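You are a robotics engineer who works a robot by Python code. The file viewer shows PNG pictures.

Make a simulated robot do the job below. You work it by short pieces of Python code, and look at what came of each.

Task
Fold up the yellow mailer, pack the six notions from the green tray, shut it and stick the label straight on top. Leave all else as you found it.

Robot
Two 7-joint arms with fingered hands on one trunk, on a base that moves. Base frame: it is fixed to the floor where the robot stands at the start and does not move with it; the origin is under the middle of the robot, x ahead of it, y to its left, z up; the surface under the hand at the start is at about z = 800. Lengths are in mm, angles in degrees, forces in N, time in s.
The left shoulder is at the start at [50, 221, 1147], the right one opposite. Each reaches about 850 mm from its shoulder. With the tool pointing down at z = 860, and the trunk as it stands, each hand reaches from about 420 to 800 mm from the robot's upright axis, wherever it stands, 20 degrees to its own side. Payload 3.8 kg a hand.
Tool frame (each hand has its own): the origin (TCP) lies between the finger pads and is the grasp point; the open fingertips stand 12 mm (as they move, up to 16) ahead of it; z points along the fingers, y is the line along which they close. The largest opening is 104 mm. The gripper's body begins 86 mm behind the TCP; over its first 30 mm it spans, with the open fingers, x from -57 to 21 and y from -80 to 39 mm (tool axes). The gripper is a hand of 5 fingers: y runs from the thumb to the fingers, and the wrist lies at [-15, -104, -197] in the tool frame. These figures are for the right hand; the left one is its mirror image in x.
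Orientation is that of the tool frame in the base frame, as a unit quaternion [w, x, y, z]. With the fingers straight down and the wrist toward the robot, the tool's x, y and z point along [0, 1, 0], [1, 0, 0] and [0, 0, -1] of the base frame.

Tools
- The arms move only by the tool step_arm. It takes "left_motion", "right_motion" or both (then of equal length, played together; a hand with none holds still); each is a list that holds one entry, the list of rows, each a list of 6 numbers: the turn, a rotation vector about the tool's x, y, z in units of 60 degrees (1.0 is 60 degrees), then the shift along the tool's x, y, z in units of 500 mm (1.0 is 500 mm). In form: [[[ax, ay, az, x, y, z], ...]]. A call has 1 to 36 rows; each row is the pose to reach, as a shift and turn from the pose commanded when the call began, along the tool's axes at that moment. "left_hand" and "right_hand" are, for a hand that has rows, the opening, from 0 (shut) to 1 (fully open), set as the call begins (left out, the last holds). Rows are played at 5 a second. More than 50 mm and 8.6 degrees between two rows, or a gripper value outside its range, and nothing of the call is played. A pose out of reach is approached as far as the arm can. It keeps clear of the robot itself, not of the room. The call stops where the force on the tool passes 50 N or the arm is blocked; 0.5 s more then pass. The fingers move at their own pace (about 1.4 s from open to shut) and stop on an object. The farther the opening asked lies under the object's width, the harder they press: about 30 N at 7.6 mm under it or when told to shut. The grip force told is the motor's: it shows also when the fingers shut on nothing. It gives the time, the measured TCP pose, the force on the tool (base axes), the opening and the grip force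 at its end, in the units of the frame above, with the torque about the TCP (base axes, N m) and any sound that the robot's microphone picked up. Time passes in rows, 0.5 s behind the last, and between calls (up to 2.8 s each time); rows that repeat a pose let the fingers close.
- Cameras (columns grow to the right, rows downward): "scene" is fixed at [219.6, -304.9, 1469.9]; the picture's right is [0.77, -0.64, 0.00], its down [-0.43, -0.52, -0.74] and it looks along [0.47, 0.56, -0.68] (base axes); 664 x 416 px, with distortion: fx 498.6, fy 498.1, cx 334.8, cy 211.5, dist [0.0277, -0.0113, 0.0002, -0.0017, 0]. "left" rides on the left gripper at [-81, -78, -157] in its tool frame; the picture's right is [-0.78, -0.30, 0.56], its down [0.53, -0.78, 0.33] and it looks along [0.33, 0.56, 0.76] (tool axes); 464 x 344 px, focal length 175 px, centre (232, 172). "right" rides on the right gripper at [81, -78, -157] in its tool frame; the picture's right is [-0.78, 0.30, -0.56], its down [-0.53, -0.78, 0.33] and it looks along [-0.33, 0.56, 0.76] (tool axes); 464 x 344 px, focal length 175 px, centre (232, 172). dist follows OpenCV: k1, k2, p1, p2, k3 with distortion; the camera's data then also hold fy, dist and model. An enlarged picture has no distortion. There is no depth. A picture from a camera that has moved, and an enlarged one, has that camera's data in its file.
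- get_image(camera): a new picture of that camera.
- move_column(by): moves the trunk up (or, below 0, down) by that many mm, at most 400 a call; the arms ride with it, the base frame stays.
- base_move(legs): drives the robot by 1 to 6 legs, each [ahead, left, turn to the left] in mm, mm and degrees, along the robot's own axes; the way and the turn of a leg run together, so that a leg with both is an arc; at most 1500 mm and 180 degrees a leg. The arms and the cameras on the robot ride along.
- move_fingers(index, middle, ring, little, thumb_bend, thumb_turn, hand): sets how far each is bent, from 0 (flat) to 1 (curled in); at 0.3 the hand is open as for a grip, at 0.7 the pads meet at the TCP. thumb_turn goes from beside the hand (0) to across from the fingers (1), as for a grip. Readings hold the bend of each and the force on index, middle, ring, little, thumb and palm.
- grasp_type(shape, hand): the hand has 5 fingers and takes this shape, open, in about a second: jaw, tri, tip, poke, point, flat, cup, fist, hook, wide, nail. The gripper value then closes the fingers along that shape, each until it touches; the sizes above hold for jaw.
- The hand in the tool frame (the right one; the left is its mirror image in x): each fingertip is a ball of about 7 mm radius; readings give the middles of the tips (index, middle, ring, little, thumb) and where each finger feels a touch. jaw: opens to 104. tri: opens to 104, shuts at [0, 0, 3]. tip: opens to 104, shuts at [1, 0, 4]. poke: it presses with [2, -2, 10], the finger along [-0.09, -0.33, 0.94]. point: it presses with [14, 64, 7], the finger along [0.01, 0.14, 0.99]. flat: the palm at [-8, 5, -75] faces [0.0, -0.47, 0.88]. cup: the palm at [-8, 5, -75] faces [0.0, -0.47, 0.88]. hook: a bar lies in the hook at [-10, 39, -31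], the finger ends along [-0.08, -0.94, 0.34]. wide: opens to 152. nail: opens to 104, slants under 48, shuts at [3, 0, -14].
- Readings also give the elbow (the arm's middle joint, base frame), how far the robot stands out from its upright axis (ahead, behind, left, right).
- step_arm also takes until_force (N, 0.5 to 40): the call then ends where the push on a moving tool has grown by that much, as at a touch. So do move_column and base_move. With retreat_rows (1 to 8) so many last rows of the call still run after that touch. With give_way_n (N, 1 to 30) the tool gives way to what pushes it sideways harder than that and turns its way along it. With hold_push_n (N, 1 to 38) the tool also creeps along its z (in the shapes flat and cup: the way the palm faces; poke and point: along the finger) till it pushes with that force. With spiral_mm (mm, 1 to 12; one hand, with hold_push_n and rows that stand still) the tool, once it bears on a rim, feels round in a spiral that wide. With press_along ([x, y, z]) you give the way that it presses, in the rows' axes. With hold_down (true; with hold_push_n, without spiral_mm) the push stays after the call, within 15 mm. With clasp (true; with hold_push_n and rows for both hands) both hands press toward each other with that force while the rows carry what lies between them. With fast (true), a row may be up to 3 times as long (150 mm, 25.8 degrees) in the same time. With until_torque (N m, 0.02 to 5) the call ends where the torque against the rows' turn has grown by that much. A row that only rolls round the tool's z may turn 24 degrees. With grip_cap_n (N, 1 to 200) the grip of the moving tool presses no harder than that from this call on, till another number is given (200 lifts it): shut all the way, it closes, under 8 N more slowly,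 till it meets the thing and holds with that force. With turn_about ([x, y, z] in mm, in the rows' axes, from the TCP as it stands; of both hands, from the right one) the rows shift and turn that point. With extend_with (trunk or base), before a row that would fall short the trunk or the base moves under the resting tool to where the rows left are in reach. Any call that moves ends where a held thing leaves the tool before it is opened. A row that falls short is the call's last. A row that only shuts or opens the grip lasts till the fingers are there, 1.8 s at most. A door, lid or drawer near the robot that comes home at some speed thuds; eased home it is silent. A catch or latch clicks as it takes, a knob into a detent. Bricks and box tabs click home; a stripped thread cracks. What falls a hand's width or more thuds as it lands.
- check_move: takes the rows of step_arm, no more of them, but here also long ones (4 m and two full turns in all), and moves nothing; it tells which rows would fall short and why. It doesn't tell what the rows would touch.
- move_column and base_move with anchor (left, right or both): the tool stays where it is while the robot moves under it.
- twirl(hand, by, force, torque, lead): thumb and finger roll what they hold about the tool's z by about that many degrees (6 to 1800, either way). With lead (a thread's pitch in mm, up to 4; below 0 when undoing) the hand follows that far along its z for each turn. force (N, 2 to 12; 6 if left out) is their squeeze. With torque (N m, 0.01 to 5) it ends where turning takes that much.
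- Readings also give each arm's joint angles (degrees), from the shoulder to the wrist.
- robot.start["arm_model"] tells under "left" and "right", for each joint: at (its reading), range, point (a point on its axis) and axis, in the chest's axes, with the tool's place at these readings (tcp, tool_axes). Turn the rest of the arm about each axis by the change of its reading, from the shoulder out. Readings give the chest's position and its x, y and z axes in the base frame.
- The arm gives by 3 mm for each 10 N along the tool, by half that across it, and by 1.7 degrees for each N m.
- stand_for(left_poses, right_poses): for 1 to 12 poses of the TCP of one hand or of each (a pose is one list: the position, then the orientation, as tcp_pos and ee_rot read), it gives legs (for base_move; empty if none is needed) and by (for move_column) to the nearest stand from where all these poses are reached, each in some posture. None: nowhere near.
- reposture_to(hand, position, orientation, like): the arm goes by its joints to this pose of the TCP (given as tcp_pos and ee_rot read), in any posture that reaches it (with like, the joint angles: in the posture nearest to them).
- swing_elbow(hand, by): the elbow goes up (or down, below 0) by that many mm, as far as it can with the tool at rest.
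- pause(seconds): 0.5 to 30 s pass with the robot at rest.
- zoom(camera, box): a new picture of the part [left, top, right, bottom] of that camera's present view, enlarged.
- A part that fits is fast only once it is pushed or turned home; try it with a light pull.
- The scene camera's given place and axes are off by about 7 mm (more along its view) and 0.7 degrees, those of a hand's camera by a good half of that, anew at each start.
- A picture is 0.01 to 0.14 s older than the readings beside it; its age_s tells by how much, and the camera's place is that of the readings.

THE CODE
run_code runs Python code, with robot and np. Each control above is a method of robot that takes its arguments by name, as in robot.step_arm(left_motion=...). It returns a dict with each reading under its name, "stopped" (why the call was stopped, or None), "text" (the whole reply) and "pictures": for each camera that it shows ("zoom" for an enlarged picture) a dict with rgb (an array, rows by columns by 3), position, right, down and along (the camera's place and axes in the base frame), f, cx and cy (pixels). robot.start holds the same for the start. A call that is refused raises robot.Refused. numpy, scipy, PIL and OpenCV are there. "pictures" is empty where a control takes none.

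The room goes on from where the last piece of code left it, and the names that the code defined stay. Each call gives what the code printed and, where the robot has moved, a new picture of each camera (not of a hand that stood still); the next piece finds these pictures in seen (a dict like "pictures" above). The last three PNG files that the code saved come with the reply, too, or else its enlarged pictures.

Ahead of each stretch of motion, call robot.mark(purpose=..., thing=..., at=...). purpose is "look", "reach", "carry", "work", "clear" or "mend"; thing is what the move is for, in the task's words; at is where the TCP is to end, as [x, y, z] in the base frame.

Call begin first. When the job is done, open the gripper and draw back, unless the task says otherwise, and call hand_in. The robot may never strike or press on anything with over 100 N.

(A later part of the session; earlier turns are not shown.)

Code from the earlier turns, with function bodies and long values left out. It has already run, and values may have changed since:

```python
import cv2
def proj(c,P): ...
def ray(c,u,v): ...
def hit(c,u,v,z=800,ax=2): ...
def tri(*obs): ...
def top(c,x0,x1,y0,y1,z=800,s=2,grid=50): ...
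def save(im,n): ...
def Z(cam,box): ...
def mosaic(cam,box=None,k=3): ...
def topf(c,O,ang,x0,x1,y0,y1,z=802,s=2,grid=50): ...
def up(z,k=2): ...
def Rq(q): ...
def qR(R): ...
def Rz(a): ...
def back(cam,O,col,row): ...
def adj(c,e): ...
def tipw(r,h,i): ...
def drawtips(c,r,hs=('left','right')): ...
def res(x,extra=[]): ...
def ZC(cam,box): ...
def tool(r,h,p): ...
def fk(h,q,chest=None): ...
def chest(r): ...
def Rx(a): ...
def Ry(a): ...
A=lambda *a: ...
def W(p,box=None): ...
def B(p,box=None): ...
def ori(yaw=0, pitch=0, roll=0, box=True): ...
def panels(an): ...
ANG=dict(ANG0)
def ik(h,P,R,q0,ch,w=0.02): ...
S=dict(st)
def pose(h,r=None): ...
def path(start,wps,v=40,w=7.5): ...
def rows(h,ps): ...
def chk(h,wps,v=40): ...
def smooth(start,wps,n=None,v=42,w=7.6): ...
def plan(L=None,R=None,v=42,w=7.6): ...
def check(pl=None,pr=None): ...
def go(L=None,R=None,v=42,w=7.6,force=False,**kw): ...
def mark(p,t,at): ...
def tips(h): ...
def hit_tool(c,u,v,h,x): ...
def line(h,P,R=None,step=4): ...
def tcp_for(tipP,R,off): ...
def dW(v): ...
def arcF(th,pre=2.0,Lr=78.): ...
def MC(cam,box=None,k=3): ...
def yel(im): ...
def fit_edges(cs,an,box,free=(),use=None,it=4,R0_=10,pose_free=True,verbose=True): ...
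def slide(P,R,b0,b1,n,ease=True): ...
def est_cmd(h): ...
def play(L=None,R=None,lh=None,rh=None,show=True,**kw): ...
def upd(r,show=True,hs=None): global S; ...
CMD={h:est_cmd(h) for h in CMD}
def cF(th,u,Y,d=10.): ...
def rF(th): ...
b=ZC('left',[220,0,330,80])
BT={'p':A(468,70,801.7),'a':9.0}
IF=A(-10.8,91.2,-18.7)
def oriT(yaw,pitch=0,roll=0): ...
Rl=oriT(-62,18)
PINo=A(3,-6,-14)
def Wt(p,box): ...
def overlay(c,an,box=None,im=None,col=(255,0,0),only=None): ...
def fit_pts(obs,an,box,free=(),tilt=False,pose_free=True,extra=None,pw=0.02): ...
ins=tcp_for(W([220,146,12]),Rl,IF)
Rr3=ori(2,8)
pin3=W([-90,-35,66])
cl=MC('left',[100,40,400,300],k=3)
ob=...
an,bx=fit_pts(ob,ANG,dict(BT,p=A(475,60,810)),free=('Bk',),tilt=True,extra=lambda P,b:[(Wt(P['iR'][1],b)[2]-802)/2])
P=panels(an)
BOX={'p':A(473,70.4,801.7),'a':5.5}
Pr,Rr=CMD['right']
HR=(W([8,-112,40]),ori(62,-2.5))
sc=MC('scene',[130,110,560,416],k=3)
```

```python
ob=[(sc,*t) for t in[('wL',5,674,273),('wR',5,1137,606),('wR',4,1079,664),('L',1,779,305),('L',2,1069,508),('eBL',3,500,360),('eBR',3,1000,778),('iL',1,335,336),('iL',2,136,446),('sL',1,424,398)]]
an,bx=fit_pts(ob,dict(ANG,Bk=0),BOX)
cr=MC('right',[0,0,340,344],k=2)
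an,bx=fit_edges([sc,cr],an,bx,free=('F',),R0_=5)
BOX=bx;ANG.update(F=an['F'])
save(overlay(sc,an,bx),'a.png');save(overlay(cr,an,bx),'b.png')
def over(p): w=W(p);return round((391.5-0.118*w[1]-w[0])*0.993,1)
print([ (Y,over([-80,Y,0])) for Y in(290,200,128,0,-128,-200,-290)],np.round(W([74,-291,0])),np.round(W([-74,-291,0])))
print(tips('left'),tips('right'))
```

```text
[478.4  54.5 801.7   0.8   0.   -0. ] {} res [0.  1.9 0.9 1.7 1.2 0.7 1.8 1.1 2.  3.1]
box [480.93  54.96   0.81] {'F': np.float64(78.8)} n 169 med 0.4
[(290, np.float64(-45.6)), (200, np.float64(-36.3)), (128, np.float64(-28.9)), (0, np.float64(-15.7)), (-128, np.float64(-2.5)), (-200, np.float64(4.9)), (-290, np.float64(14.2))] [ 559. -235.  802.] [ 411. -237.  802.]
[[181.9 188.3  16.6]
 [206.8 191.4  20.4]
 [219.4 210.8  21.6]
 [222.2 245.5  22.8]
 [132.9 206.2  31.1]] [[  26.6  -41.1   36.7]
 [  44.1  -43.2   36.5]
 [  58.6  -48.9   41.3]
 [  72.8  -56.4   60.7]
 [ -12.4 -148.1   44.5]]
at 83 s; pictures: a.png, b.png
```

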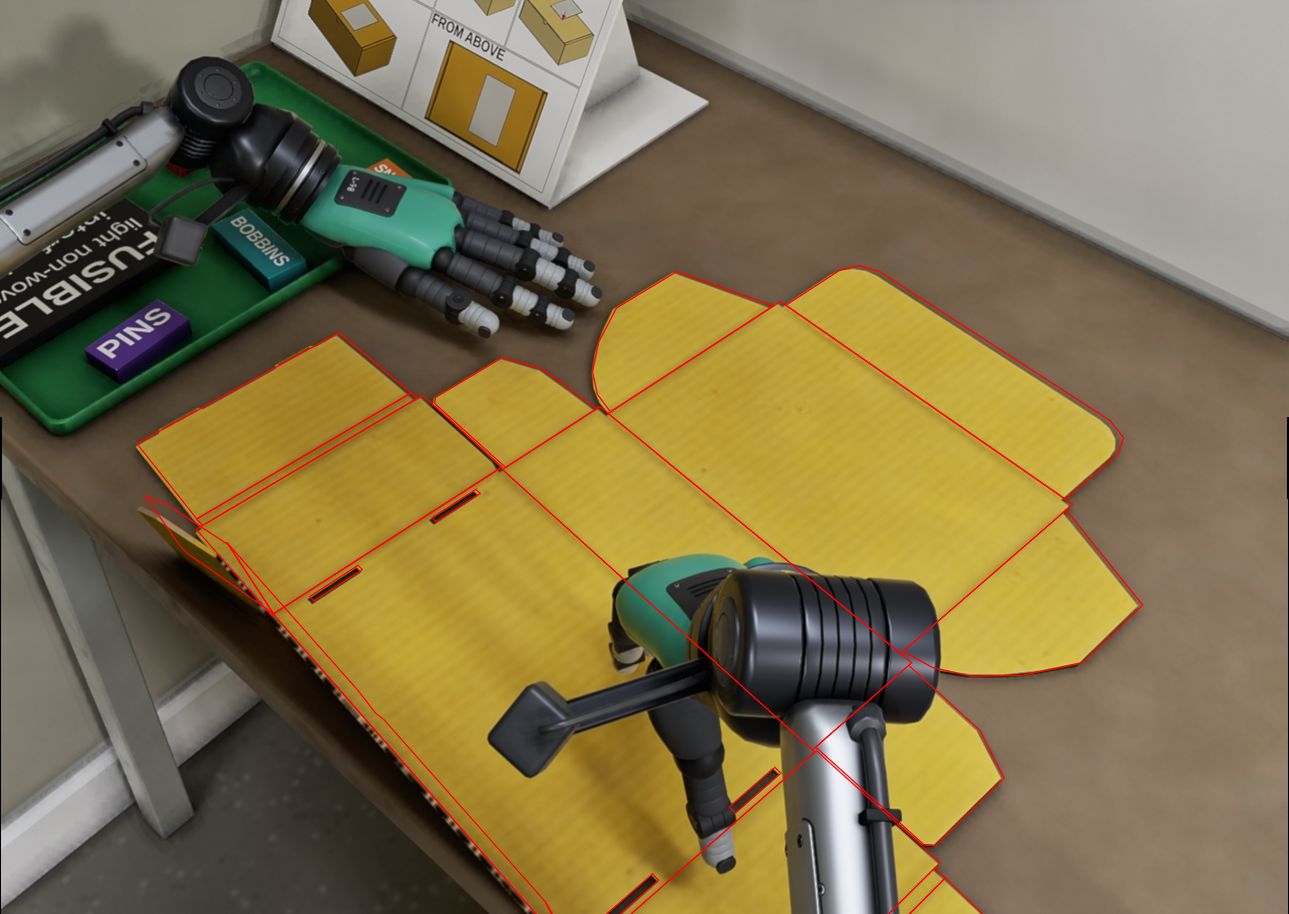

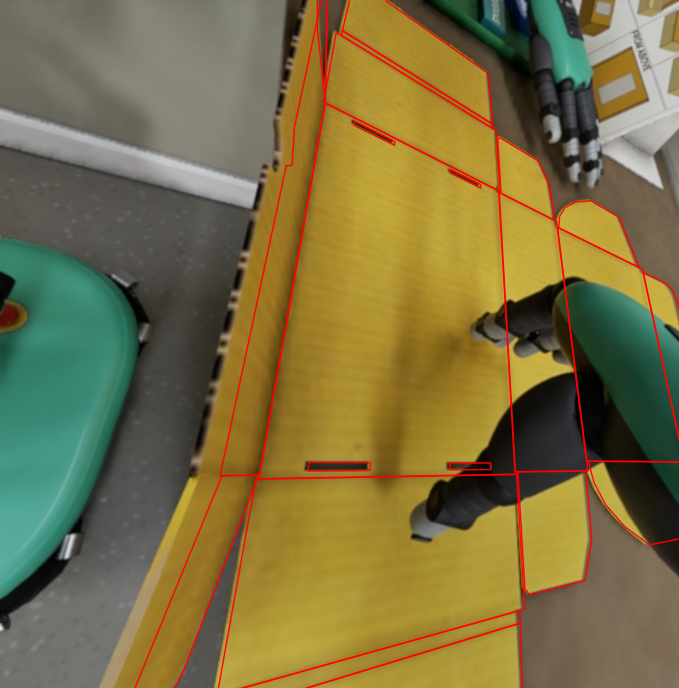

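```python
_panels=panels
def panels(an): return {k:v*0.9963 for k,v in _panels(an).items()}
an,bx=fit_pts(ob+[(cr,'F',5,193,477),(cr,'base',2,258,478),(cr,'F',2,276,137),(cr,'F',4,266,168),(sc,'eFL',3,141,510),(cr,'iL',1,488,70)],ANG,BOX,free=('F','eFL'))
an,bx=fit_edges([sc,cr],an,bx,free=('F',),R0_=4)
BOX={'p':bx['p'],'a':bx['a']};ANG.update(F=an['F'])
save(overlay(cr,an,bx),'b.png')
```

```text
[479.6  54.  801.7   1.    0.    0. ] {'F': 74.8, 'eFL': -12.1} res [0.4 1.4 0.7 1.5 1.5 0.3 1.  1.6 0.5 2.  0.4 1.2 5.5 1.9 2.8 3.9]
box [480.55  54.22   0.92] {'F': np.float64(74.7)} n 240 med 0.34
at 83 s; pictures: b.png
```

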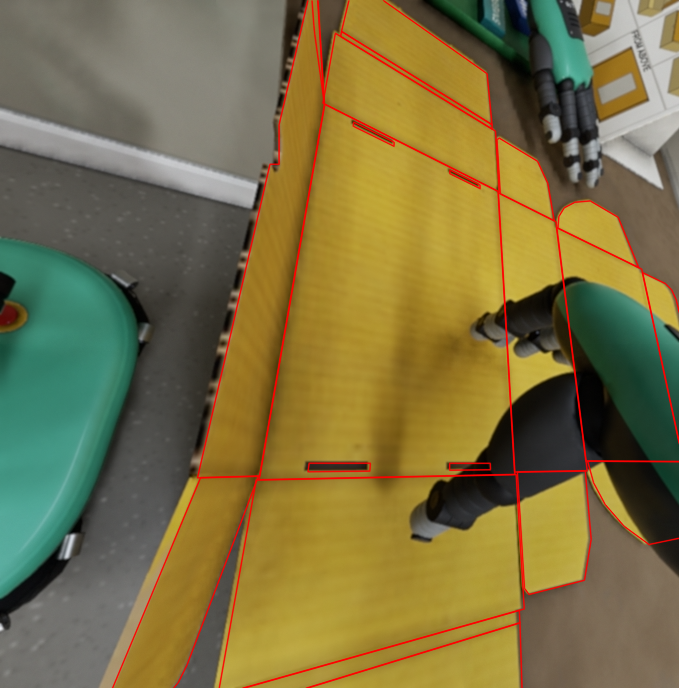

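```python
MCP=np.array([[4,31,-78],[-12,33,-80],[-29,30,-78],[-45,24,-76]],float)
def hand_spheres(h,ft=None):
    ft=np.array(ft if ft is not None else S[h+'_fingertips'],float).copy()
    if h=='left': ft[:,0]*=-1
    out=[]
    for i in range(4):
        d=ft[i]-MCP[i];L=np.linalg.norm(d);Lf=[86,89,84,70][i];n=np.cross(A(1,0,0),d/L)*-1;bul=np.sqrt(max(0,(Lf/2)**2-(L/2)**2))*0.8
        for t in np.linspace(0,1,9): out.append(('f%d'%i,MCP[i]+d*t+n*bul*(1-abs(2*t-1)),10.5-2*t))
    c=A(6,-27,-92);d=ft[4]-c;L=np.linalg.norm(d);n=np.cross(A(1,0,0),d/L);bul=np.sqrt(max(0,100**2-L**2))*0.33
    for t in np.linspace(0,1,10): out.append(('th',c+d*t+n*bul*min(t/0.75,(1-t)/0.25),17-8.5*min(1,t*1.4)))
    for xx in(2,-16,-38):
        for (y,z,r) in((22,-83,14),(2,-94,16),(-20,-106,18)): out.append(('palm',A(xx,y,z),r))
    out+=[('ring',A(-15,-45,-122),30),('ring',A(-15,-62,-143),42),('wrist',A(-15,-82,-168),42),('wrist',A(-15,-104,-197),46)]
    out+=[('cam',A(85,-85,-166),21),('cam',A(55,-80,-162),9),('cam',A(35,-75,-158),9)]
    N=[o[0] for o in out];P=np.array([o[1] for o in out]);r=np.array([o[2] for o in out])
    if h=='left':P[:,0]*=-1
    return N,P,r
def draw_hand(c,h,im,PR=None,ft=None):
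    N,P,r=hand_spheres(h,ft);p,R=PR or pose(h);Pw=P@R.T+p
    for q,rr in zip(Pw,r):
        uv=proj(c,q)
        if np.all(np.isfinite(uv)) and np.abs(uv).max()<1e4: cv2.circle(im,(int(uv[0]),int(uv[1])),int(c['f']*rr/((q-c['position'])@c['along'])),(255,0,255),1,cv2.LINE_AA)
    return im
def pdist(Q,poly):
    n=np.cross(poly[1]-poly[0],poly[-1]-poly[0]);n/=np.linalg.norm(n);e1=(poly[1]-poly[0])/np.linalg.norm(poly[1]-poly[0]);e2=np.cross(n,e1)
    p2=np.stack([(poly-poly[0])@e1,(poly-poly[0])@e2],1).astype(np.float32);q=Q-poly[0]
    d2=np.array([max(0,-cv2.pointPolygonTest(p2,(float(a),float(b)),True)) for a,b in zip(q@e1,q@e2)])
    return np.hypot(d2,q@n)
def clear(h,PR,an,box=None,ft=None,thr=8,floor=True):
    box=box or BOX;N,P,r=hand_spheres(h,ft);Pw=P@PR[1].T+PR[0];o={}
    for n,poly in panels(an).items():
        if n.startswith('slot'):continue
        d=pdist(Pw,Wt(poly,box))-r-1
        for k,dd in zip(N,d):
            if dd<thr:o[k+'-'+n]=min(o.get(k+'-'+n,99),round(float(dd)))
    for k,q,rr in zip(N,Pw,r):
        dy=q[1]-(384+0.1*(q[0]-370));z0=828 if dy>-rr*0.6 and 345-rr<q[0]<710+rr else(800 if q[0]+rr*.6>391.5-0.118*q[1] else 0)
        dd=q[2]-rr-z0
        if floor and dd<thr:o[k+'-floor']=min(o.get(k+'-floor',99),round(float(dd)))
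    return o
def clear2(PL,PR,ftl=None,ftr=None):
    N1,P1,r1=hand_spheres('left',ftl);N2,P2,r2=hand_spheres('right',ftr)
    D=np.linalg.norm((P1@PL[1].T+PL[0])[:,None]-(P2@PR[1].T+PR[0])[None],axis=2)-r1[:,None]-r2[None];i,j=np.unravel_index(D.argmin(),D.shape);return N1[i],N2[j],round(float(D[i,j]))
im=sc['rgb'].copy();draw_hand(sc,'left',im);draw_hand(sc,'right',im);save(im,'a.png')
print(clear('left',pose('left'),dict(ANG,Bk=-1.5),{'p':A(480.6,69.2,903.2),'a':9.9,'pitch':14.1,'roll':0},thr=15))
```

```text
{'f0-wL': 1, 'f1-wL': -4, 'f2-wL': -5, 'f3-wL': 2, 'cam-iL': -6, 'f0-floor': 10, 'f1-floor': 14, 'f2-floor': 15, 'ring-floor': 14}
at 83 s; pictures: a.png
```

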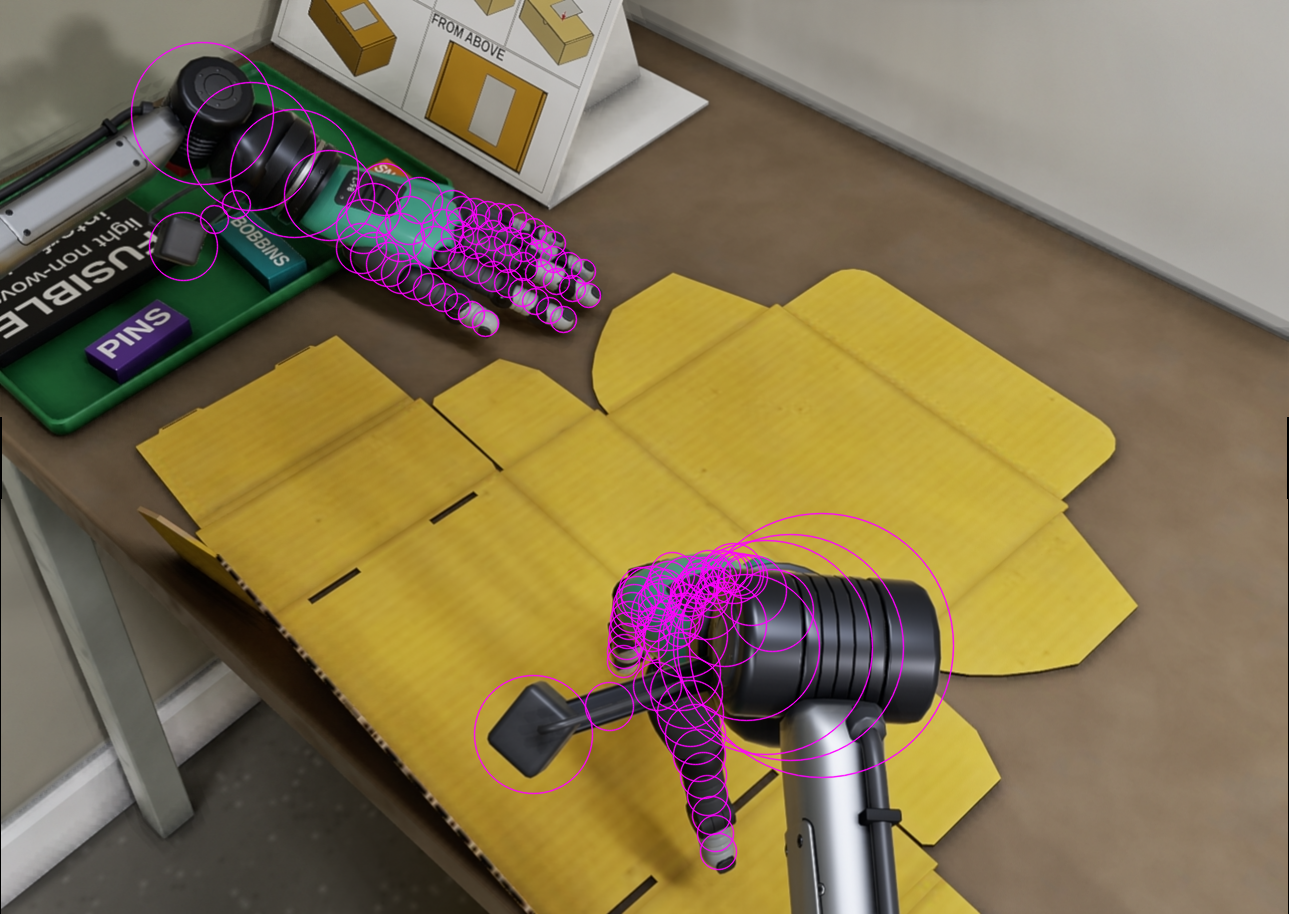

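```python
_hs=hand_spheres
def hand_spheres(h,ft=None):
    N,P,r=_hs(h,ft);r=r.copy();r[-7:]=[27,35,37,43,18,8,8];return N,P,r
BT={'p':A(478,58,801.7),'a':14.0}
def tilted(b,t,piv=387.5):
    R=Rz(b['a']);return {'p':b['p']+R@(A(piv,0,0)-Ry(t)@A(piv,0,0)),'a':b['a'],'pitch':t,'roll':0}
BL=tilted(BT,20)
Rl=oriT(-72,33)
pre=tcp_for(W([200,212,34],BT),Rl,IF);ins=tcp_for(W([222,136,34],BT),Rl,IF)
for p in(pre,ins):
    print(clear('left',(p,Rl),ANG,BL,thr=14),[np.round(B(p+Rl@A(*t),BT)).tolist() for t in S['left_fingertips']])
print(np.round([B(p,BT) for p in Wt(panels(ANG)['wL'],BL)]).tolist())
for t in(15,10,5): print(t,clear('left',(ins,Rl),ANG,tilted(BT,t),thr=10))
print(check(smooth(CMD['left'],[(pre,Rl),(ins,Rl)])))
PW=A(-80-60*np.cos(np.radians(74.7))-1,-32,60*np.sin(np.radians(74.7)))
Rr=ori(4,15);Pg=tcp_for(W(PW),Rr,A(0,0,3))
Pr0,Rr0=CMD['right']
R=[(Pr0+A(-5,0,25),Rr0),(W([-30,-75,112]),ori(35,8)),(Pg+A(0,0,52),Rr),(Pg,Rr)]
pl,pr=plan([(pre,Rl)],R);print(len(pr),check(pl,pr))
for p in pr: print(np.round(B(p[0])),clear('right',p,ANG))
Rr2=oriT(4,12);Pup=tcp_for(Wt(PW,BL),Rr2,A(0,0,3));print(Pup)
q,e=ik('right',Pup,Rr2,np.array([54,12,-49,124,22,-114,50.]),chest(S));print(np.round(q),e)
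```

```text
{'f2-floor': 14, 'f3-floor': 9, 'th-floor': -12, 'palm-floor': 2, 'ring-floor': -7, 'wrist-floor': 2} [[200.0, 211.0, 37.0], [224.0, 208.0, 43.0], [242.0, 222.0, 42.0], [256.0, 254.0, 37.0], [158.0, 245.0, 39.0]]
{'f1-L': 6, 'f0-wL': 5, 'f1-wL': -3, 'f2-wL': -7, 'f3-wL': -9, 'ring-floor': -7, 'wrist-floor': 2} [[222.0, 135.0, 37.0], [246.0, 132.0, 43.0], [264.0, 146.0, 42.0], [278.0, 178.0, 37.0], [180.0, 169.0, 39.0]]
[[174.0, 118.0, 78.0], [177.0, 135.0, 76.0], [188.0, 152.0, 73.0], [207.0, 170.0, 66.0], [236.0, 187.0, 55.0], [289.0, 187.0, 36.0], [312.0, 118.0, 27.0]]
15 {'f0-L': 9, 'f1-L': 5, 'f0-wL': -10, 'f1-wL': -4, 'f2-wL': -1, 'f3-wL': -2, 'th-wL': 10, 'ring-floor': -7, 'wrist-floor': 2}
10 {'f0-L': 9, 'f0-wL': -2, 'f1-wL': 9, 'f3-wL': 8, 'th-wL': 3, 'ring-floor': -7, 'wrist-floor': 2}
5 {'ring-floor': -7, 'wrist-floor': 2}
every row is in reach
12 every row is in reach
[  5. -92.  70.] {}
[ -1. -91.  83.] {}
[ -7. -88.  95.] {}
[-14. -84. 104.] {}
[-22. -79. 110.] {}
[-33. -74. 112.] {}
[-50. -63. 112.] {}
[-71. -49. 113.] {}
[-89. -38. 113.] {}
[-97. -32. 113.] {}
[-98. -32.  97.] {}
[-98. -32.  61.] {}
[ 438.73935701   15.18674461 1024.66912316]
[  56.   16.  -46.  130.   22. -107.   45.] 0.0017775124317480834
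at 83 s; pictures: scene
```

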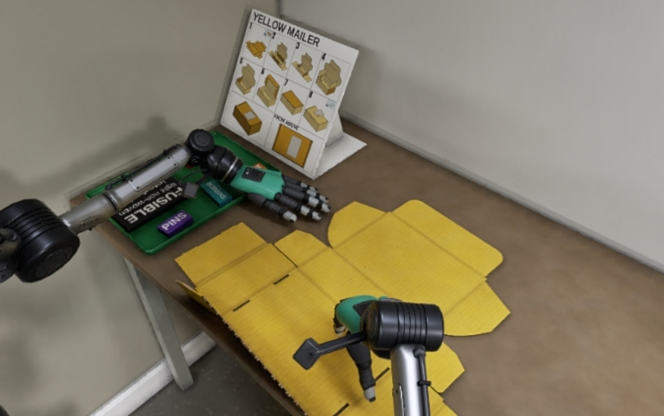

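```python
IF=np.array(S['left_fingertips'][0]);print(IF)
for rl in(10,-10):
    Rl=oriT(-74,30,rl);ins=tcp_for(W([210,134,40],BT),Rl,IF)
    print(rl,clear('left',(ins,Rl),ANG,BL,thr=10),[np.round(B(ins+Rl@A(*t),BT)).tolist() for t in S['left_fingertips']])
```

```text
[-10.9  93.6 -20.2]
10 {'f1-L': 5, 'f0-wL': 6, 'f1-wL': -5, 'f2-wL': -9, 'f3-wL': -4, 'ring-floor': 8} [[210.0, 134.0, 40.0], [233.0, 131.0, 50.0], [250.0, 147.0, 52.0], [262.0, 180.0, 51.0], [166.0, 166.0, 40.0]]
-10 {'f1-L': 6, 'f0-wL': 2, 'f1-wL': -3, 'f2-wL': -4, 'f3-wL': -5, 'ring-floor': 0} [[210.0, 134.0, 40.0], [234.0, 128.0, 43.0], [254.0, 140.0, 39.0], [270.0, 170.0, 32.0], [174.0, 173.0, 49.0]]
at 83 s; pictures: none, as the robot has not moved
```

```python
Rl=oriT(-74,30,-9);ins=tcp_for(W([210,134,40],BT),Rl,IF);pre=tcp_for(W([188,214,42],BT),Rl,IF)
mark('mend','front wall of the mailer',Pg)
go(L=[(pre+A(0,0,6),Rl)],R=R,rh=0.45)
play(R=[CMD['right']],rh=0,grip_cap_n=25)
print(tips('right'),S['right_grasp_force'])
b=ZC('right',[170,130,300,260]);save(up(b),'b.png')
```

```text
Traceback (most recent call last):
  File "code46", line 4, in <module>
    go(L=[(pre+A(0,0,6),Rl)],R=R,rh=0.45)
    ~~^^^^^^^^^^^^^^^^^^^^^^^^^^^^^^^^^^^
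  File "code12", line 53, in go
    if 'fall short' in t and not force: raise RuntimeError(t)
                                        ^^^^^^^^^^^^^^^^^^^^^
RuntimeError: left hand would fall short: row 10, 11, 12 (row 10: the arm is stretched; short by 5.0 mm and 1.0 degrees; the last pose is in reach with the trunk moved by -100.0 mm; with extend_with the robot looks for a place from which the rows are in reach)
at 83 s; pictures: scene
```

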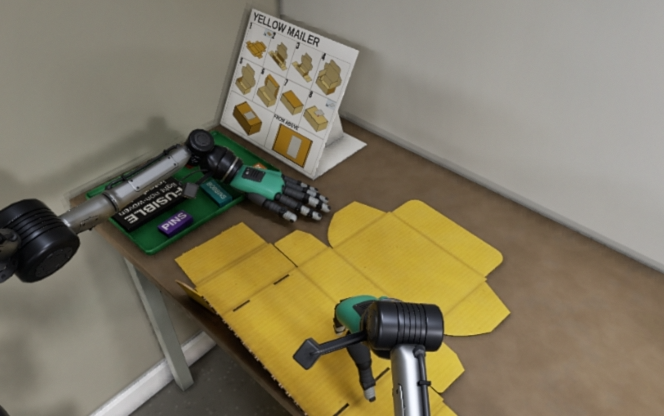

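```python
for yaw,pi,pp in((-72,(206,132),(172,205)),(-69,(208,132),(174,205)),(-69,(212,128),(174,205))):
    Rl=oriT(yaw,30,-9);ins=tcp_for(W([*pi,40],BT),Rl,IF);pre=tcp_for(W([*pp,42],BT),Rl,IF)
    print(yaw,check(smooth(CMD['left'],[(pre,Rl),(ins,Rl)]))[:120]);
    for p in(pre,ins): print('   ',clear('left',(p,Rl),ANG,tilted(BT,22),thr=10))
    print('   ',{t:{k:v for k,v in clear('left',(ins,Rl),ANG,tilted(BT,t),thr=12).items() if 'cam' in k} for t in(15,10,5)})
```

```text
-72 every row is in reach
    {'th-floor': -1, 'palm-floor': 8, 'ring-floor': 3}
    {'f1-wL': 5, 'f2-wL': 3, 'f3-wL': 0, 'ring-floor': 1}
    {15: {}, 10: {}, 5: {}}
-69 every row is in reach
    {'th-floor': -1, 'palm-floor': 8, 'ring-floor': 3}
    {'f1-wL': 5, 'f2-wL': 3, 'f3-wL': 1, 'ring-floor': 1}
    {15: {}, 10: {}, 5: {}}
-69 every row is in reach
    {'th-floor': -1, 'palm-floor': 8, 'ring-floor': 3}
    {'f1-L': 8, 'f0-wL': 9, 'f1-wL': 3, 'f2-wL': 1, 'f3-wL': -2, 'ring-floor': 1}
    {15: {}, 10: {}, 5: {}}
at 83 s; pictures: scene
```

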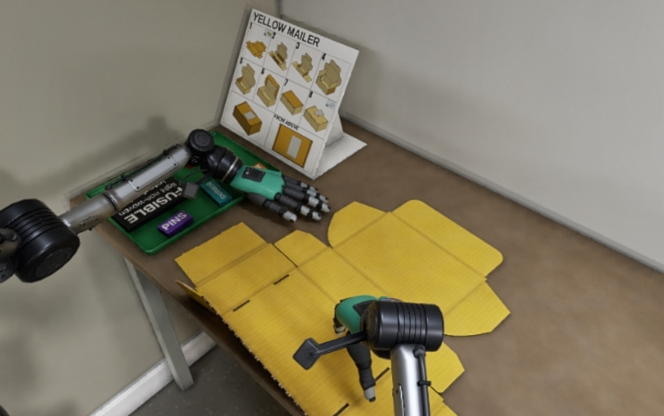

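```python
Rl=oriT(-72,30,-9);ins=tcp_for(W([206,132,42],BT),Rl,IF);pre=tcp_for(W([173,208,47],BT),Rl,IF)
mark('mend','front wall of the mailer',Pg)
go(L=[(pre,Rl)],R=R,rh=0.45)
play(R=[CMD['right']],rh=0,grip_cap_n=25)
print(tips('right'),S['right_grasp_force'])
b=ZC('right',[170,130,300,260]);save(up(b),'b.png')
```

```text
t 86.3 stopped: None
  left box [88.5, 311.2, -20.0] F [0.2, 0.3, -0.5] w 0.0 ff [0.0, 0.1, 0.0, 0.0, 0.0, 0.0] q [50, 34, 1, 31, 91, -90, -94]
  right box [-98.4, -33.2, 59.7] F [-0.1, -0.3, -0.7] w 47.5 ff [0.1, 0.0, 0.0, 0.0, 0.0, 0.0] q [35, 24, -69, 132, -13, -98, 64]
   left off last row by [-0.7  1.5 -1.4] 0.3
t 88.8 stopped: None
  right box [-98.7, -33.0, 59.9] F [0.6, -0.1, -0.1] w 0.0 ff [7.6, 6.5, 2.0, 0.4, 16.4, 0.0] q [35, 24, -69, 133, -13, -98, 64]
[[ -93.6  -27.1   58.5]
 [ -92.5  -44.7   57.2]
 [ -93.5  -61.    59.3]
 [ -97.2  -75.2   71.5]
 [-106.3  -32.2   55.6]] 24.7
at 89 s; pictures: scene, right, left, b.png
```

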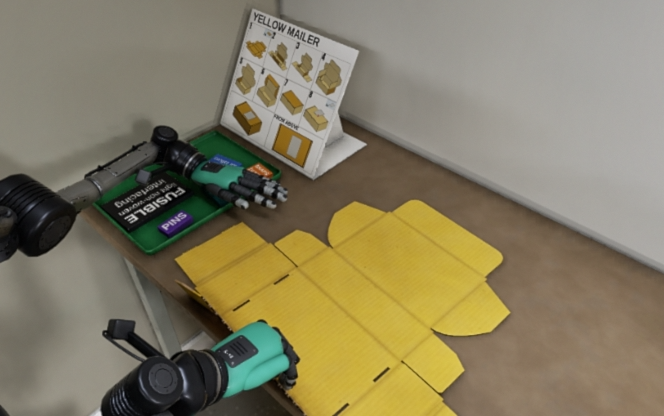

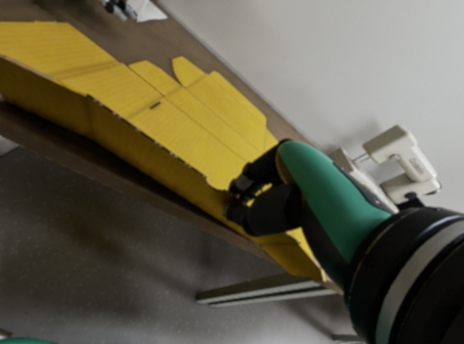

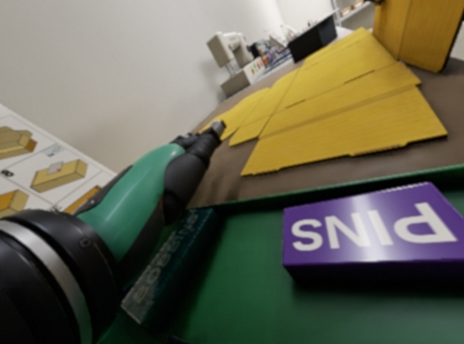

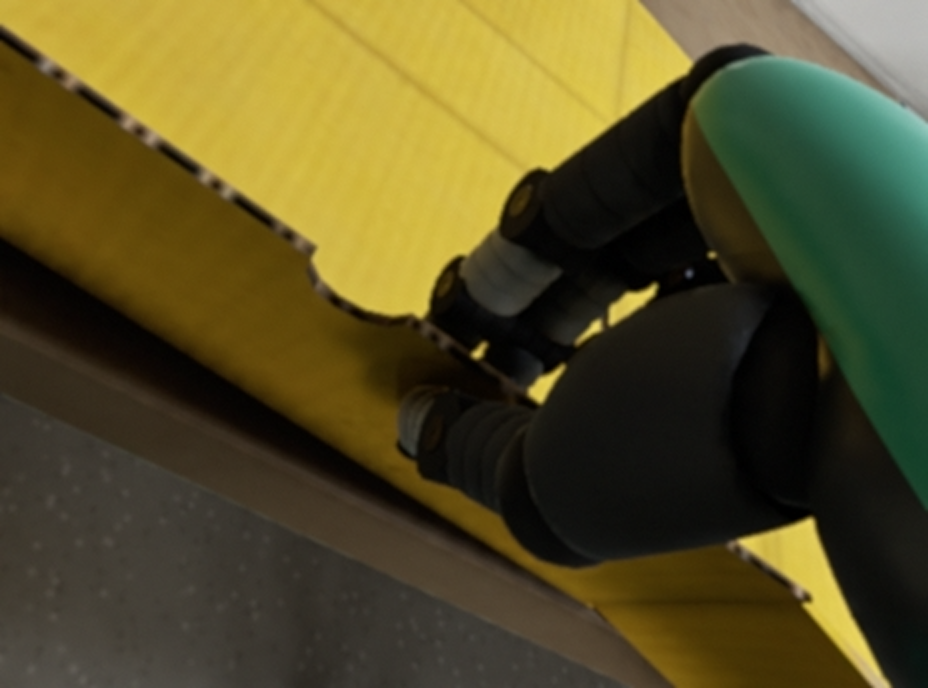

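```python
PJ=A(0,0,3);Pr0,Rr0=CMD['right'];PW=B(Pr0+Rr0@PJ);print(PW)
def mixb(b0,b1,u): return {'p':b0['p']+(b1['p']-b0['p'])*u,'a':b0['a']+(b1['a']-b0['a'])*u}
R=[]
for u,t,pt in((0.1,5,14),(0.55,13,12),(1,21,9)):
    b=tilted(mixb(BOX,BT,u),t);Rr=ori(4+b['a'],pt,box=False);R.append((tcp_for(Wt(PW,b),Rr,PJ),Rr))
mark('mend','yellow mailer',R[-1][0])
go(R=R,v=22,show='both')
BL=tilted(BT,21)
sc=MC('scene',[130,110,560,416],k=3);save(overlay(sc,ANG,BL),'a.png')
cl=MC('left',[100,40,400,300],k=3);save(overlay(cl,ANG,BL),'b.png')
```

```text
[-96.832383   -32.          57.87344511]
t 91.3 stopped: None
  left box [88.7, 311.0, -20.1] F [-0.1, 0.3, 0.7] w 0.0 ff [0.1, 0.0, 0.0, 0.0, 0.1, 0.0] q [50, 34, 1, 31, 91, -90, -93]
  right box [-38.9, -37.8, 227.1] F [0.3, 0.2, -0.7] w 0.0 ff [13.8, 7.1, 1.6, 0.0, 22.4, 0.0] q [56, 13, -43, 127, 22, -110, 42]
   right off last row by [-0.4 -0.4 -3.5] 0.4
at 91 s; pictures: scene, right, a.png, b.png
```

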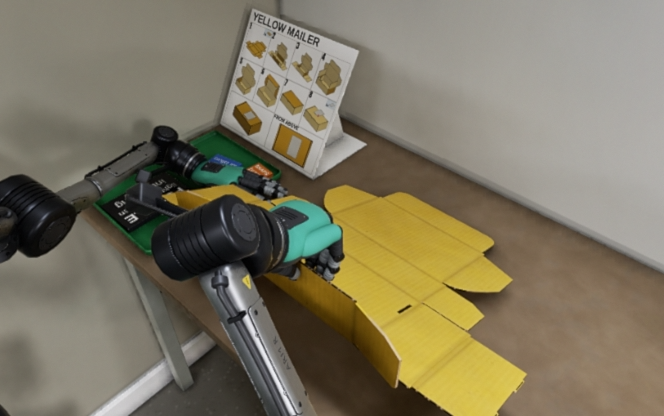

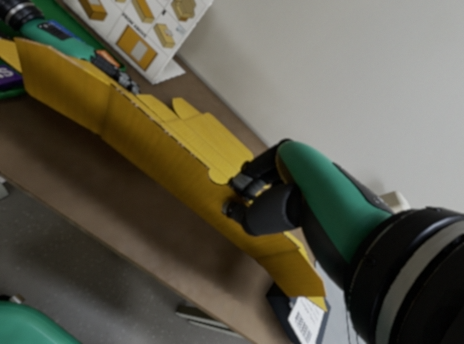

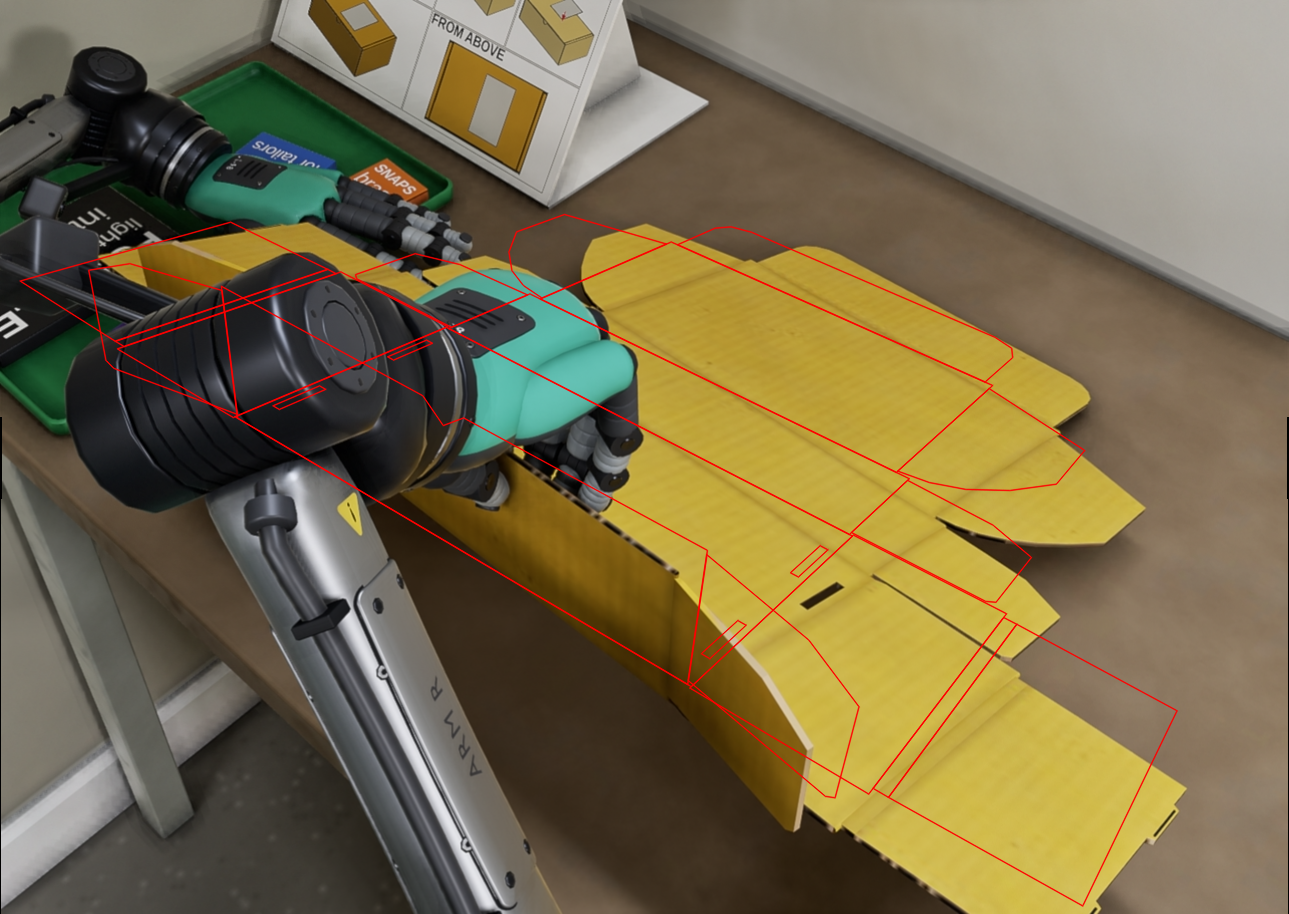

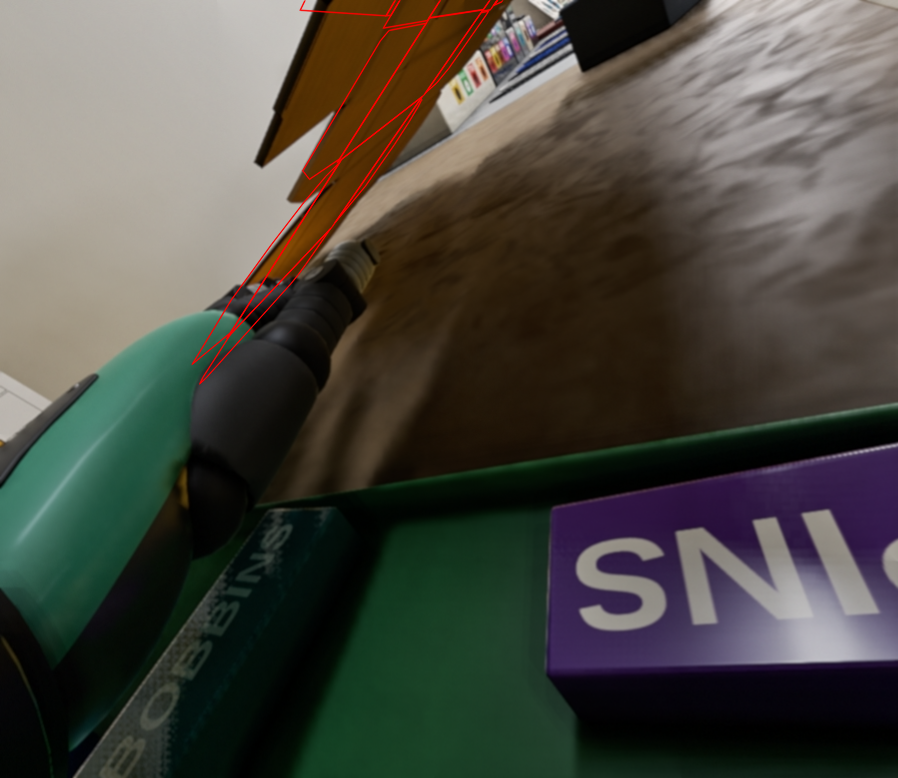

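```python
pinw=pose('right')[0]+pose('right')[1]@PJ
ob=[(sc,*t) for t in[('wL',5,645,224),('wL',4,594,239),('wR',5,1144,509),('wR',4,1105,543),('L',1,753,261),('L',2,1060,434),('eBR',3,1059,616),('eBR',4,1025,579),('sR',1,1020,674),('iR',1,1186,789),('iL',1,306,223),('F',5,679,574)]]+[(cl,'iL',1,256,162),(cl,'eBL',3,289,199)]
an,bx=fit_pts(ob,ANG,dict(BL,a=4),free=('F','Bk'),tilt=True,extra=lambda P,b:[(min(Wt(P['Fl'],b)[:,2])-801.7)*2])
save(overlay(sc,an,bx),'a.png');save(overlay(cl,an,bx),'b.png')
P=panels(an);print(np.round(Wt(P['wL'],bx)).tolist(),np.round(Wt(P['Fl'],bx))[3:5],S['right_fingertips'])
```

```text
[506.4  56.1 934.3   5.6  20.4  -1.6] {'F': 77.5, 'Bk': 0.9} res [1.7 2.4 2.1 1.3 2.  1.7 0.5 0.3 1.1 2.4 3.9 0.1 2.9 2.2]
[[643.0, 188.0, 877.0], [645.0, 205.0, 875.0], [654.0, 223.0, 871.0], [671.0, 243.0, 864.0], [699.0, 263.0, 853.0], [751.0, 268.0, 834.0], [782.0, 202.0, 828.0]] [[860. 185. 802.]
 [880.  -1. 806.]] [[8.1, 5.8, 4.7], [-9.8, 2.8, 5.0], [-27.3, 1.8, -1.3], [-42.1, 1.7, -11.9], [1.9, -6.8, 1.9]]
at 91 s; pictures: a.png, b.png
```

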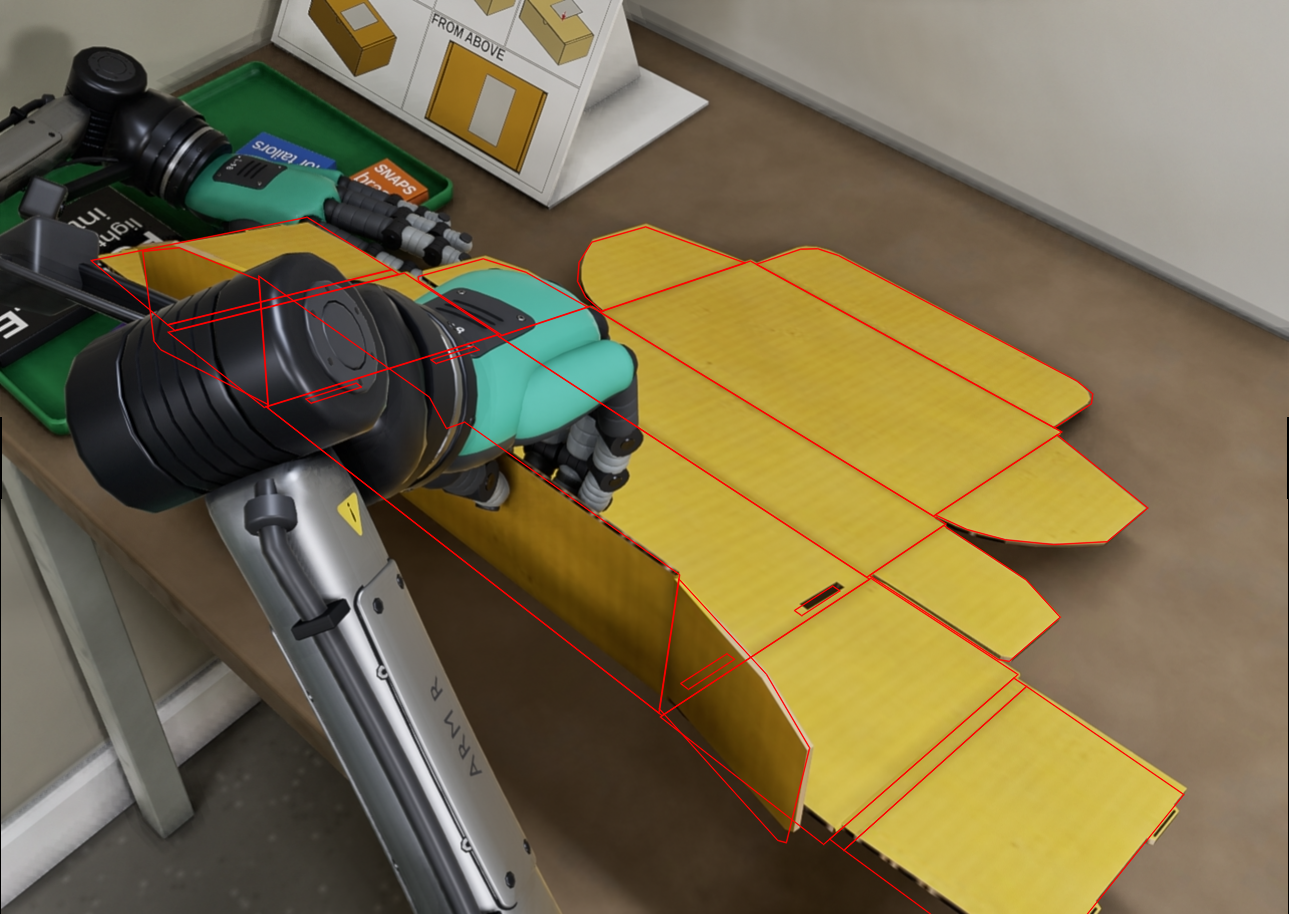

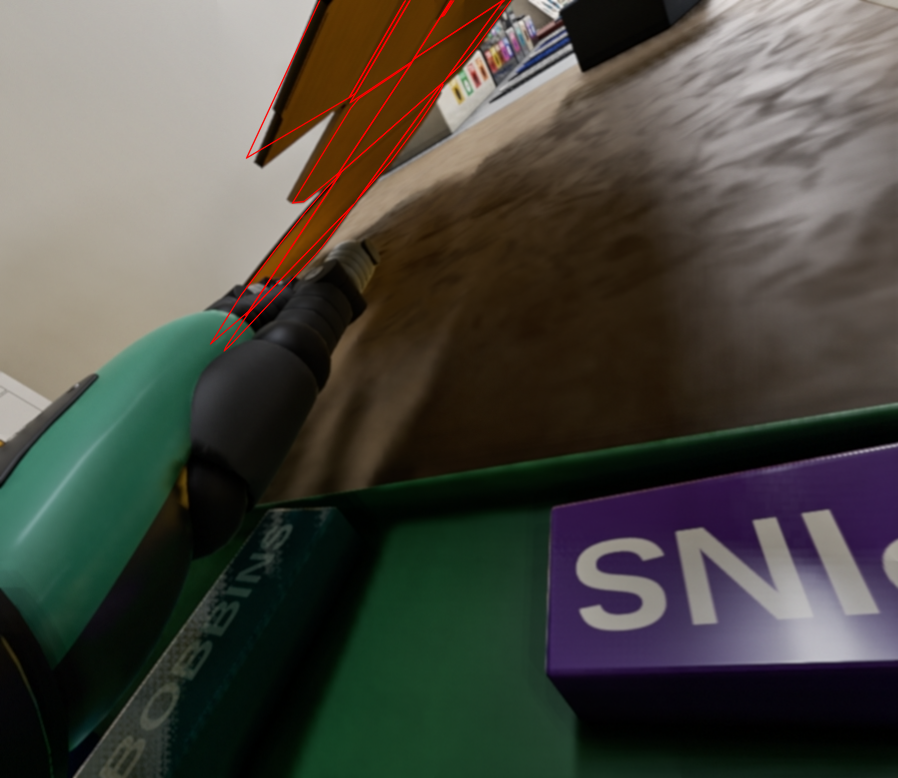

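```python
Pr0,Rr0=CMD['right'];Rr=Rz(9)@Rr0
pl=smooth(CMD['left'],[(ins,Rl)],n=7);pr=smooth(CMD['right'],[(Pr0+A(-3,0,3),Rr)],n=4)
pl=[CMD['left']]+pl;pr=pr+[pr[-1]]*4
print(check(pl,pr))
mark('mend','lid of the mailer',ins)
play(pl,pr)
sc=MC('scene',[130,110,560,416],k=3);save(overlay(sc,ANG,BL),'a.png')
cl=MC('left',[100,40,400,300],k=3);save(overlay(cl,ANG,BL),'b.png')
```

```text
every row is in reach
t 93.5 stopped: None
  left box [138.0, 243.5, -24.7] F [-0.8, -0.7, -0.6] w 0.0 ff [0.1, 0.4, 0.1, 0.0, 0.0, 0.0] q [63, 25, -2, 15, 85, -84, -98]
  right box [-41.5, -38.0, 229.5] F [0.9, -0.6, -1.0] w 0.0 ff [16.0, 6.4, 0.8, 0.1, 23.0, 0.0] q [55, 15, -40, 128, 30, -106, 34]
at 93 s; pictures: scene, right, left, a.png, b.png
```

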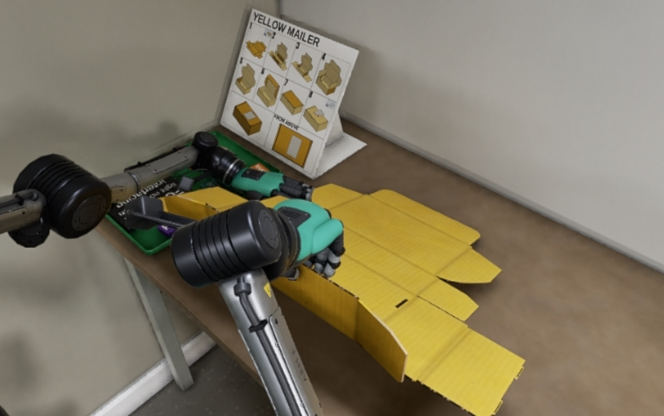

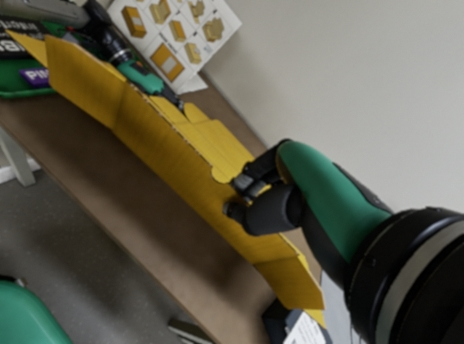

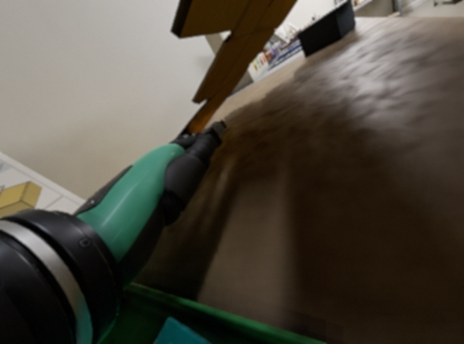

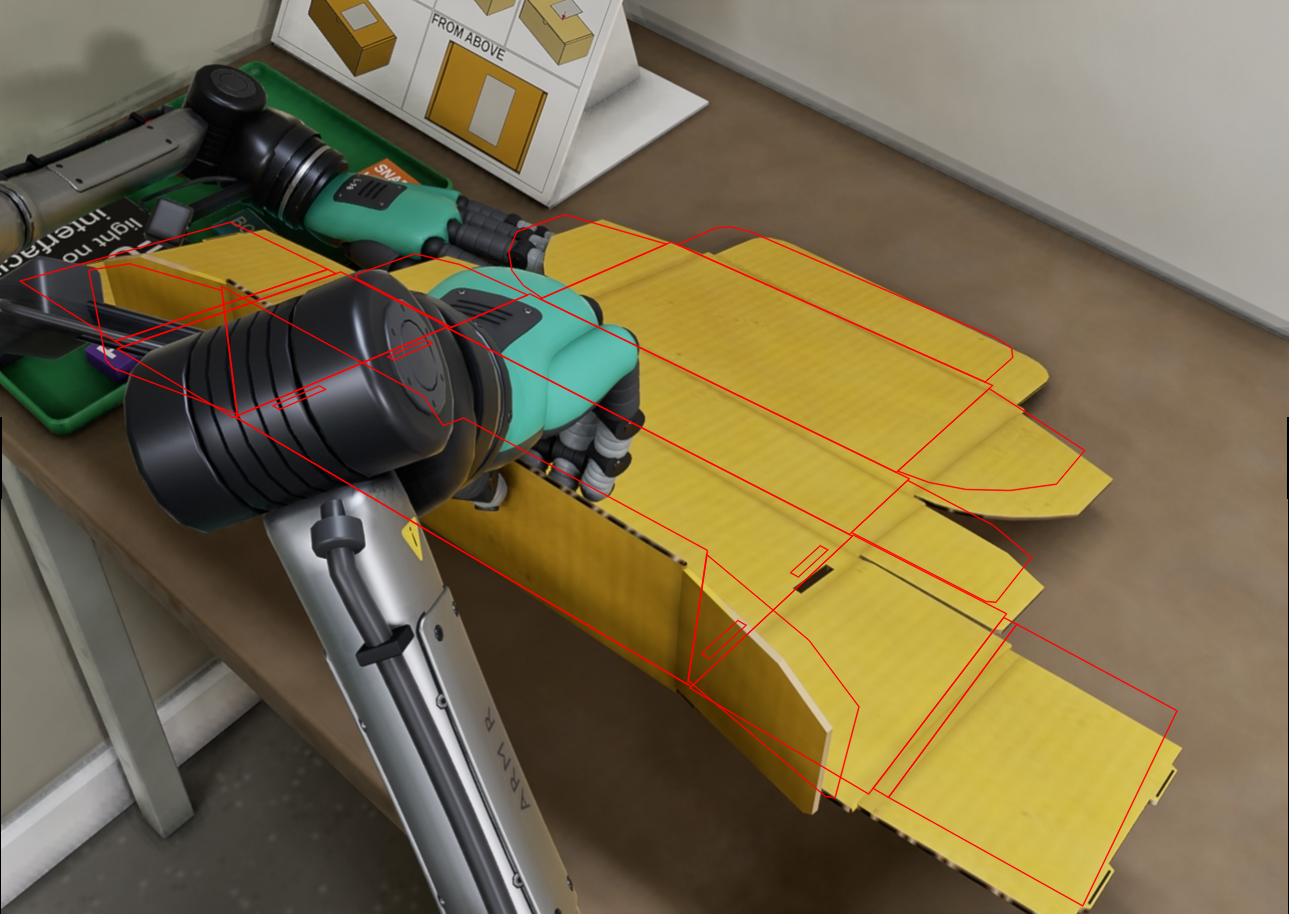

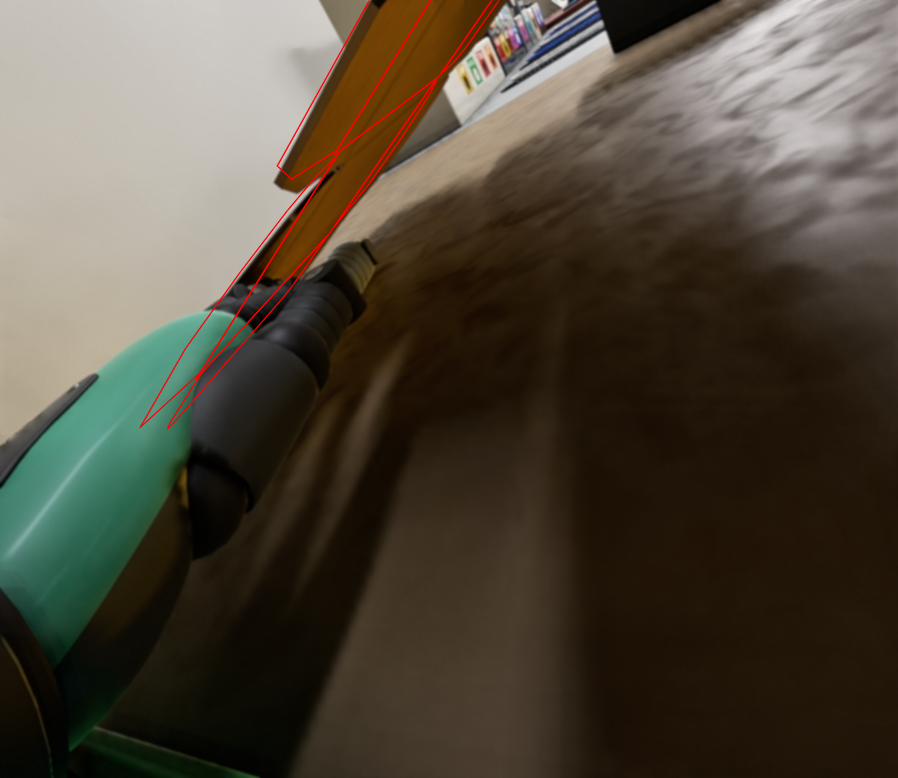

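```python
ob=[(sc,*t) for t in[('wL',5,603,220),('wL',4,554,235),('wR',5,1111,479),('wR',4,1080,513),('L',1,709,253),('L',2,1024,410),('eBR',3,1043,587),('sR',1,1010,646),('iR',1,1181,748),('iL',1,261,230),('F',5,686,563)]]+[(cl,'eBL',3,276,182)]
an,bx=fit_pts(ob,ANG,dict(BL,a=10),free=('F','Bk'),tilt=True,extra=lambda P,b:[(min(Wt(P['Fl'],b)[:,2])-801.7)*2])
def flat_of(b,piv=387.5): return {'p':np.r_[(b['p']-Rz(b['a'])@(A(piv,0,0)-Ry(b['pitch'])@A(piv,0,0)))[:2],801.7],'a':b['a']}
B2=flat_of(bx);print(B2,[np.round(B(tipw(S,'left',i),B2)).tolist() for i in range(5)])
print(clear('left',pose('left'),an,bx,thr=12))
N,P,r=hand_spheres('left');print(np.round(B(pose('left')[1]@P[-3]+pose('left')[0],B2)))
for d in([-4,-22,0],[0,-22,0],[-8,-20,0]):
    T=(CMD['left'][0]+A(*d),CMD['left'][1]);print(d,check([T])[:80],np.round(B(T[1]@P[-3]+T[0],B2)),clear('left',T,an,tilted(B2,25),thr=6))
```

```text
[501.6  59.9 939.7   9.7  20.8  -1. ] {'F': 75.4, 'Bk': 0.3} res [1.5 2.9 1.9 0.1 1.1 0.7 0.5 0.9 2.  6.6 0.  0.7]
{'p': array([476.65737062,  55.6616716 , 801.7       ]), 'a': np.float64(9.728948263528638)} [[197.0, 150.0, 41.0], [222.0, 146.0, 43.0], [240.0, 161.0, 40.0], [252.0, 192.0, 33.0], [156.0, 184.0, 50.0]]
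{'f1-wL': 5, 'f2-wL': 2, 'f3-wL': 6, 'ring-floor': 2}
[ 62. 345.  87.]
[-4, -22, 0] every row is in reach [ 55. 324.  87.] {'ring-floor': 4}
[0, -22, 0] every row is in reach [ 59. 323.  87.] {'ring-floor': 4}
[-8, -20, 0] every row is in reach [ 51. 327.  87.] {'ring-floor': 4}
at 93 s; pictures: scene
```

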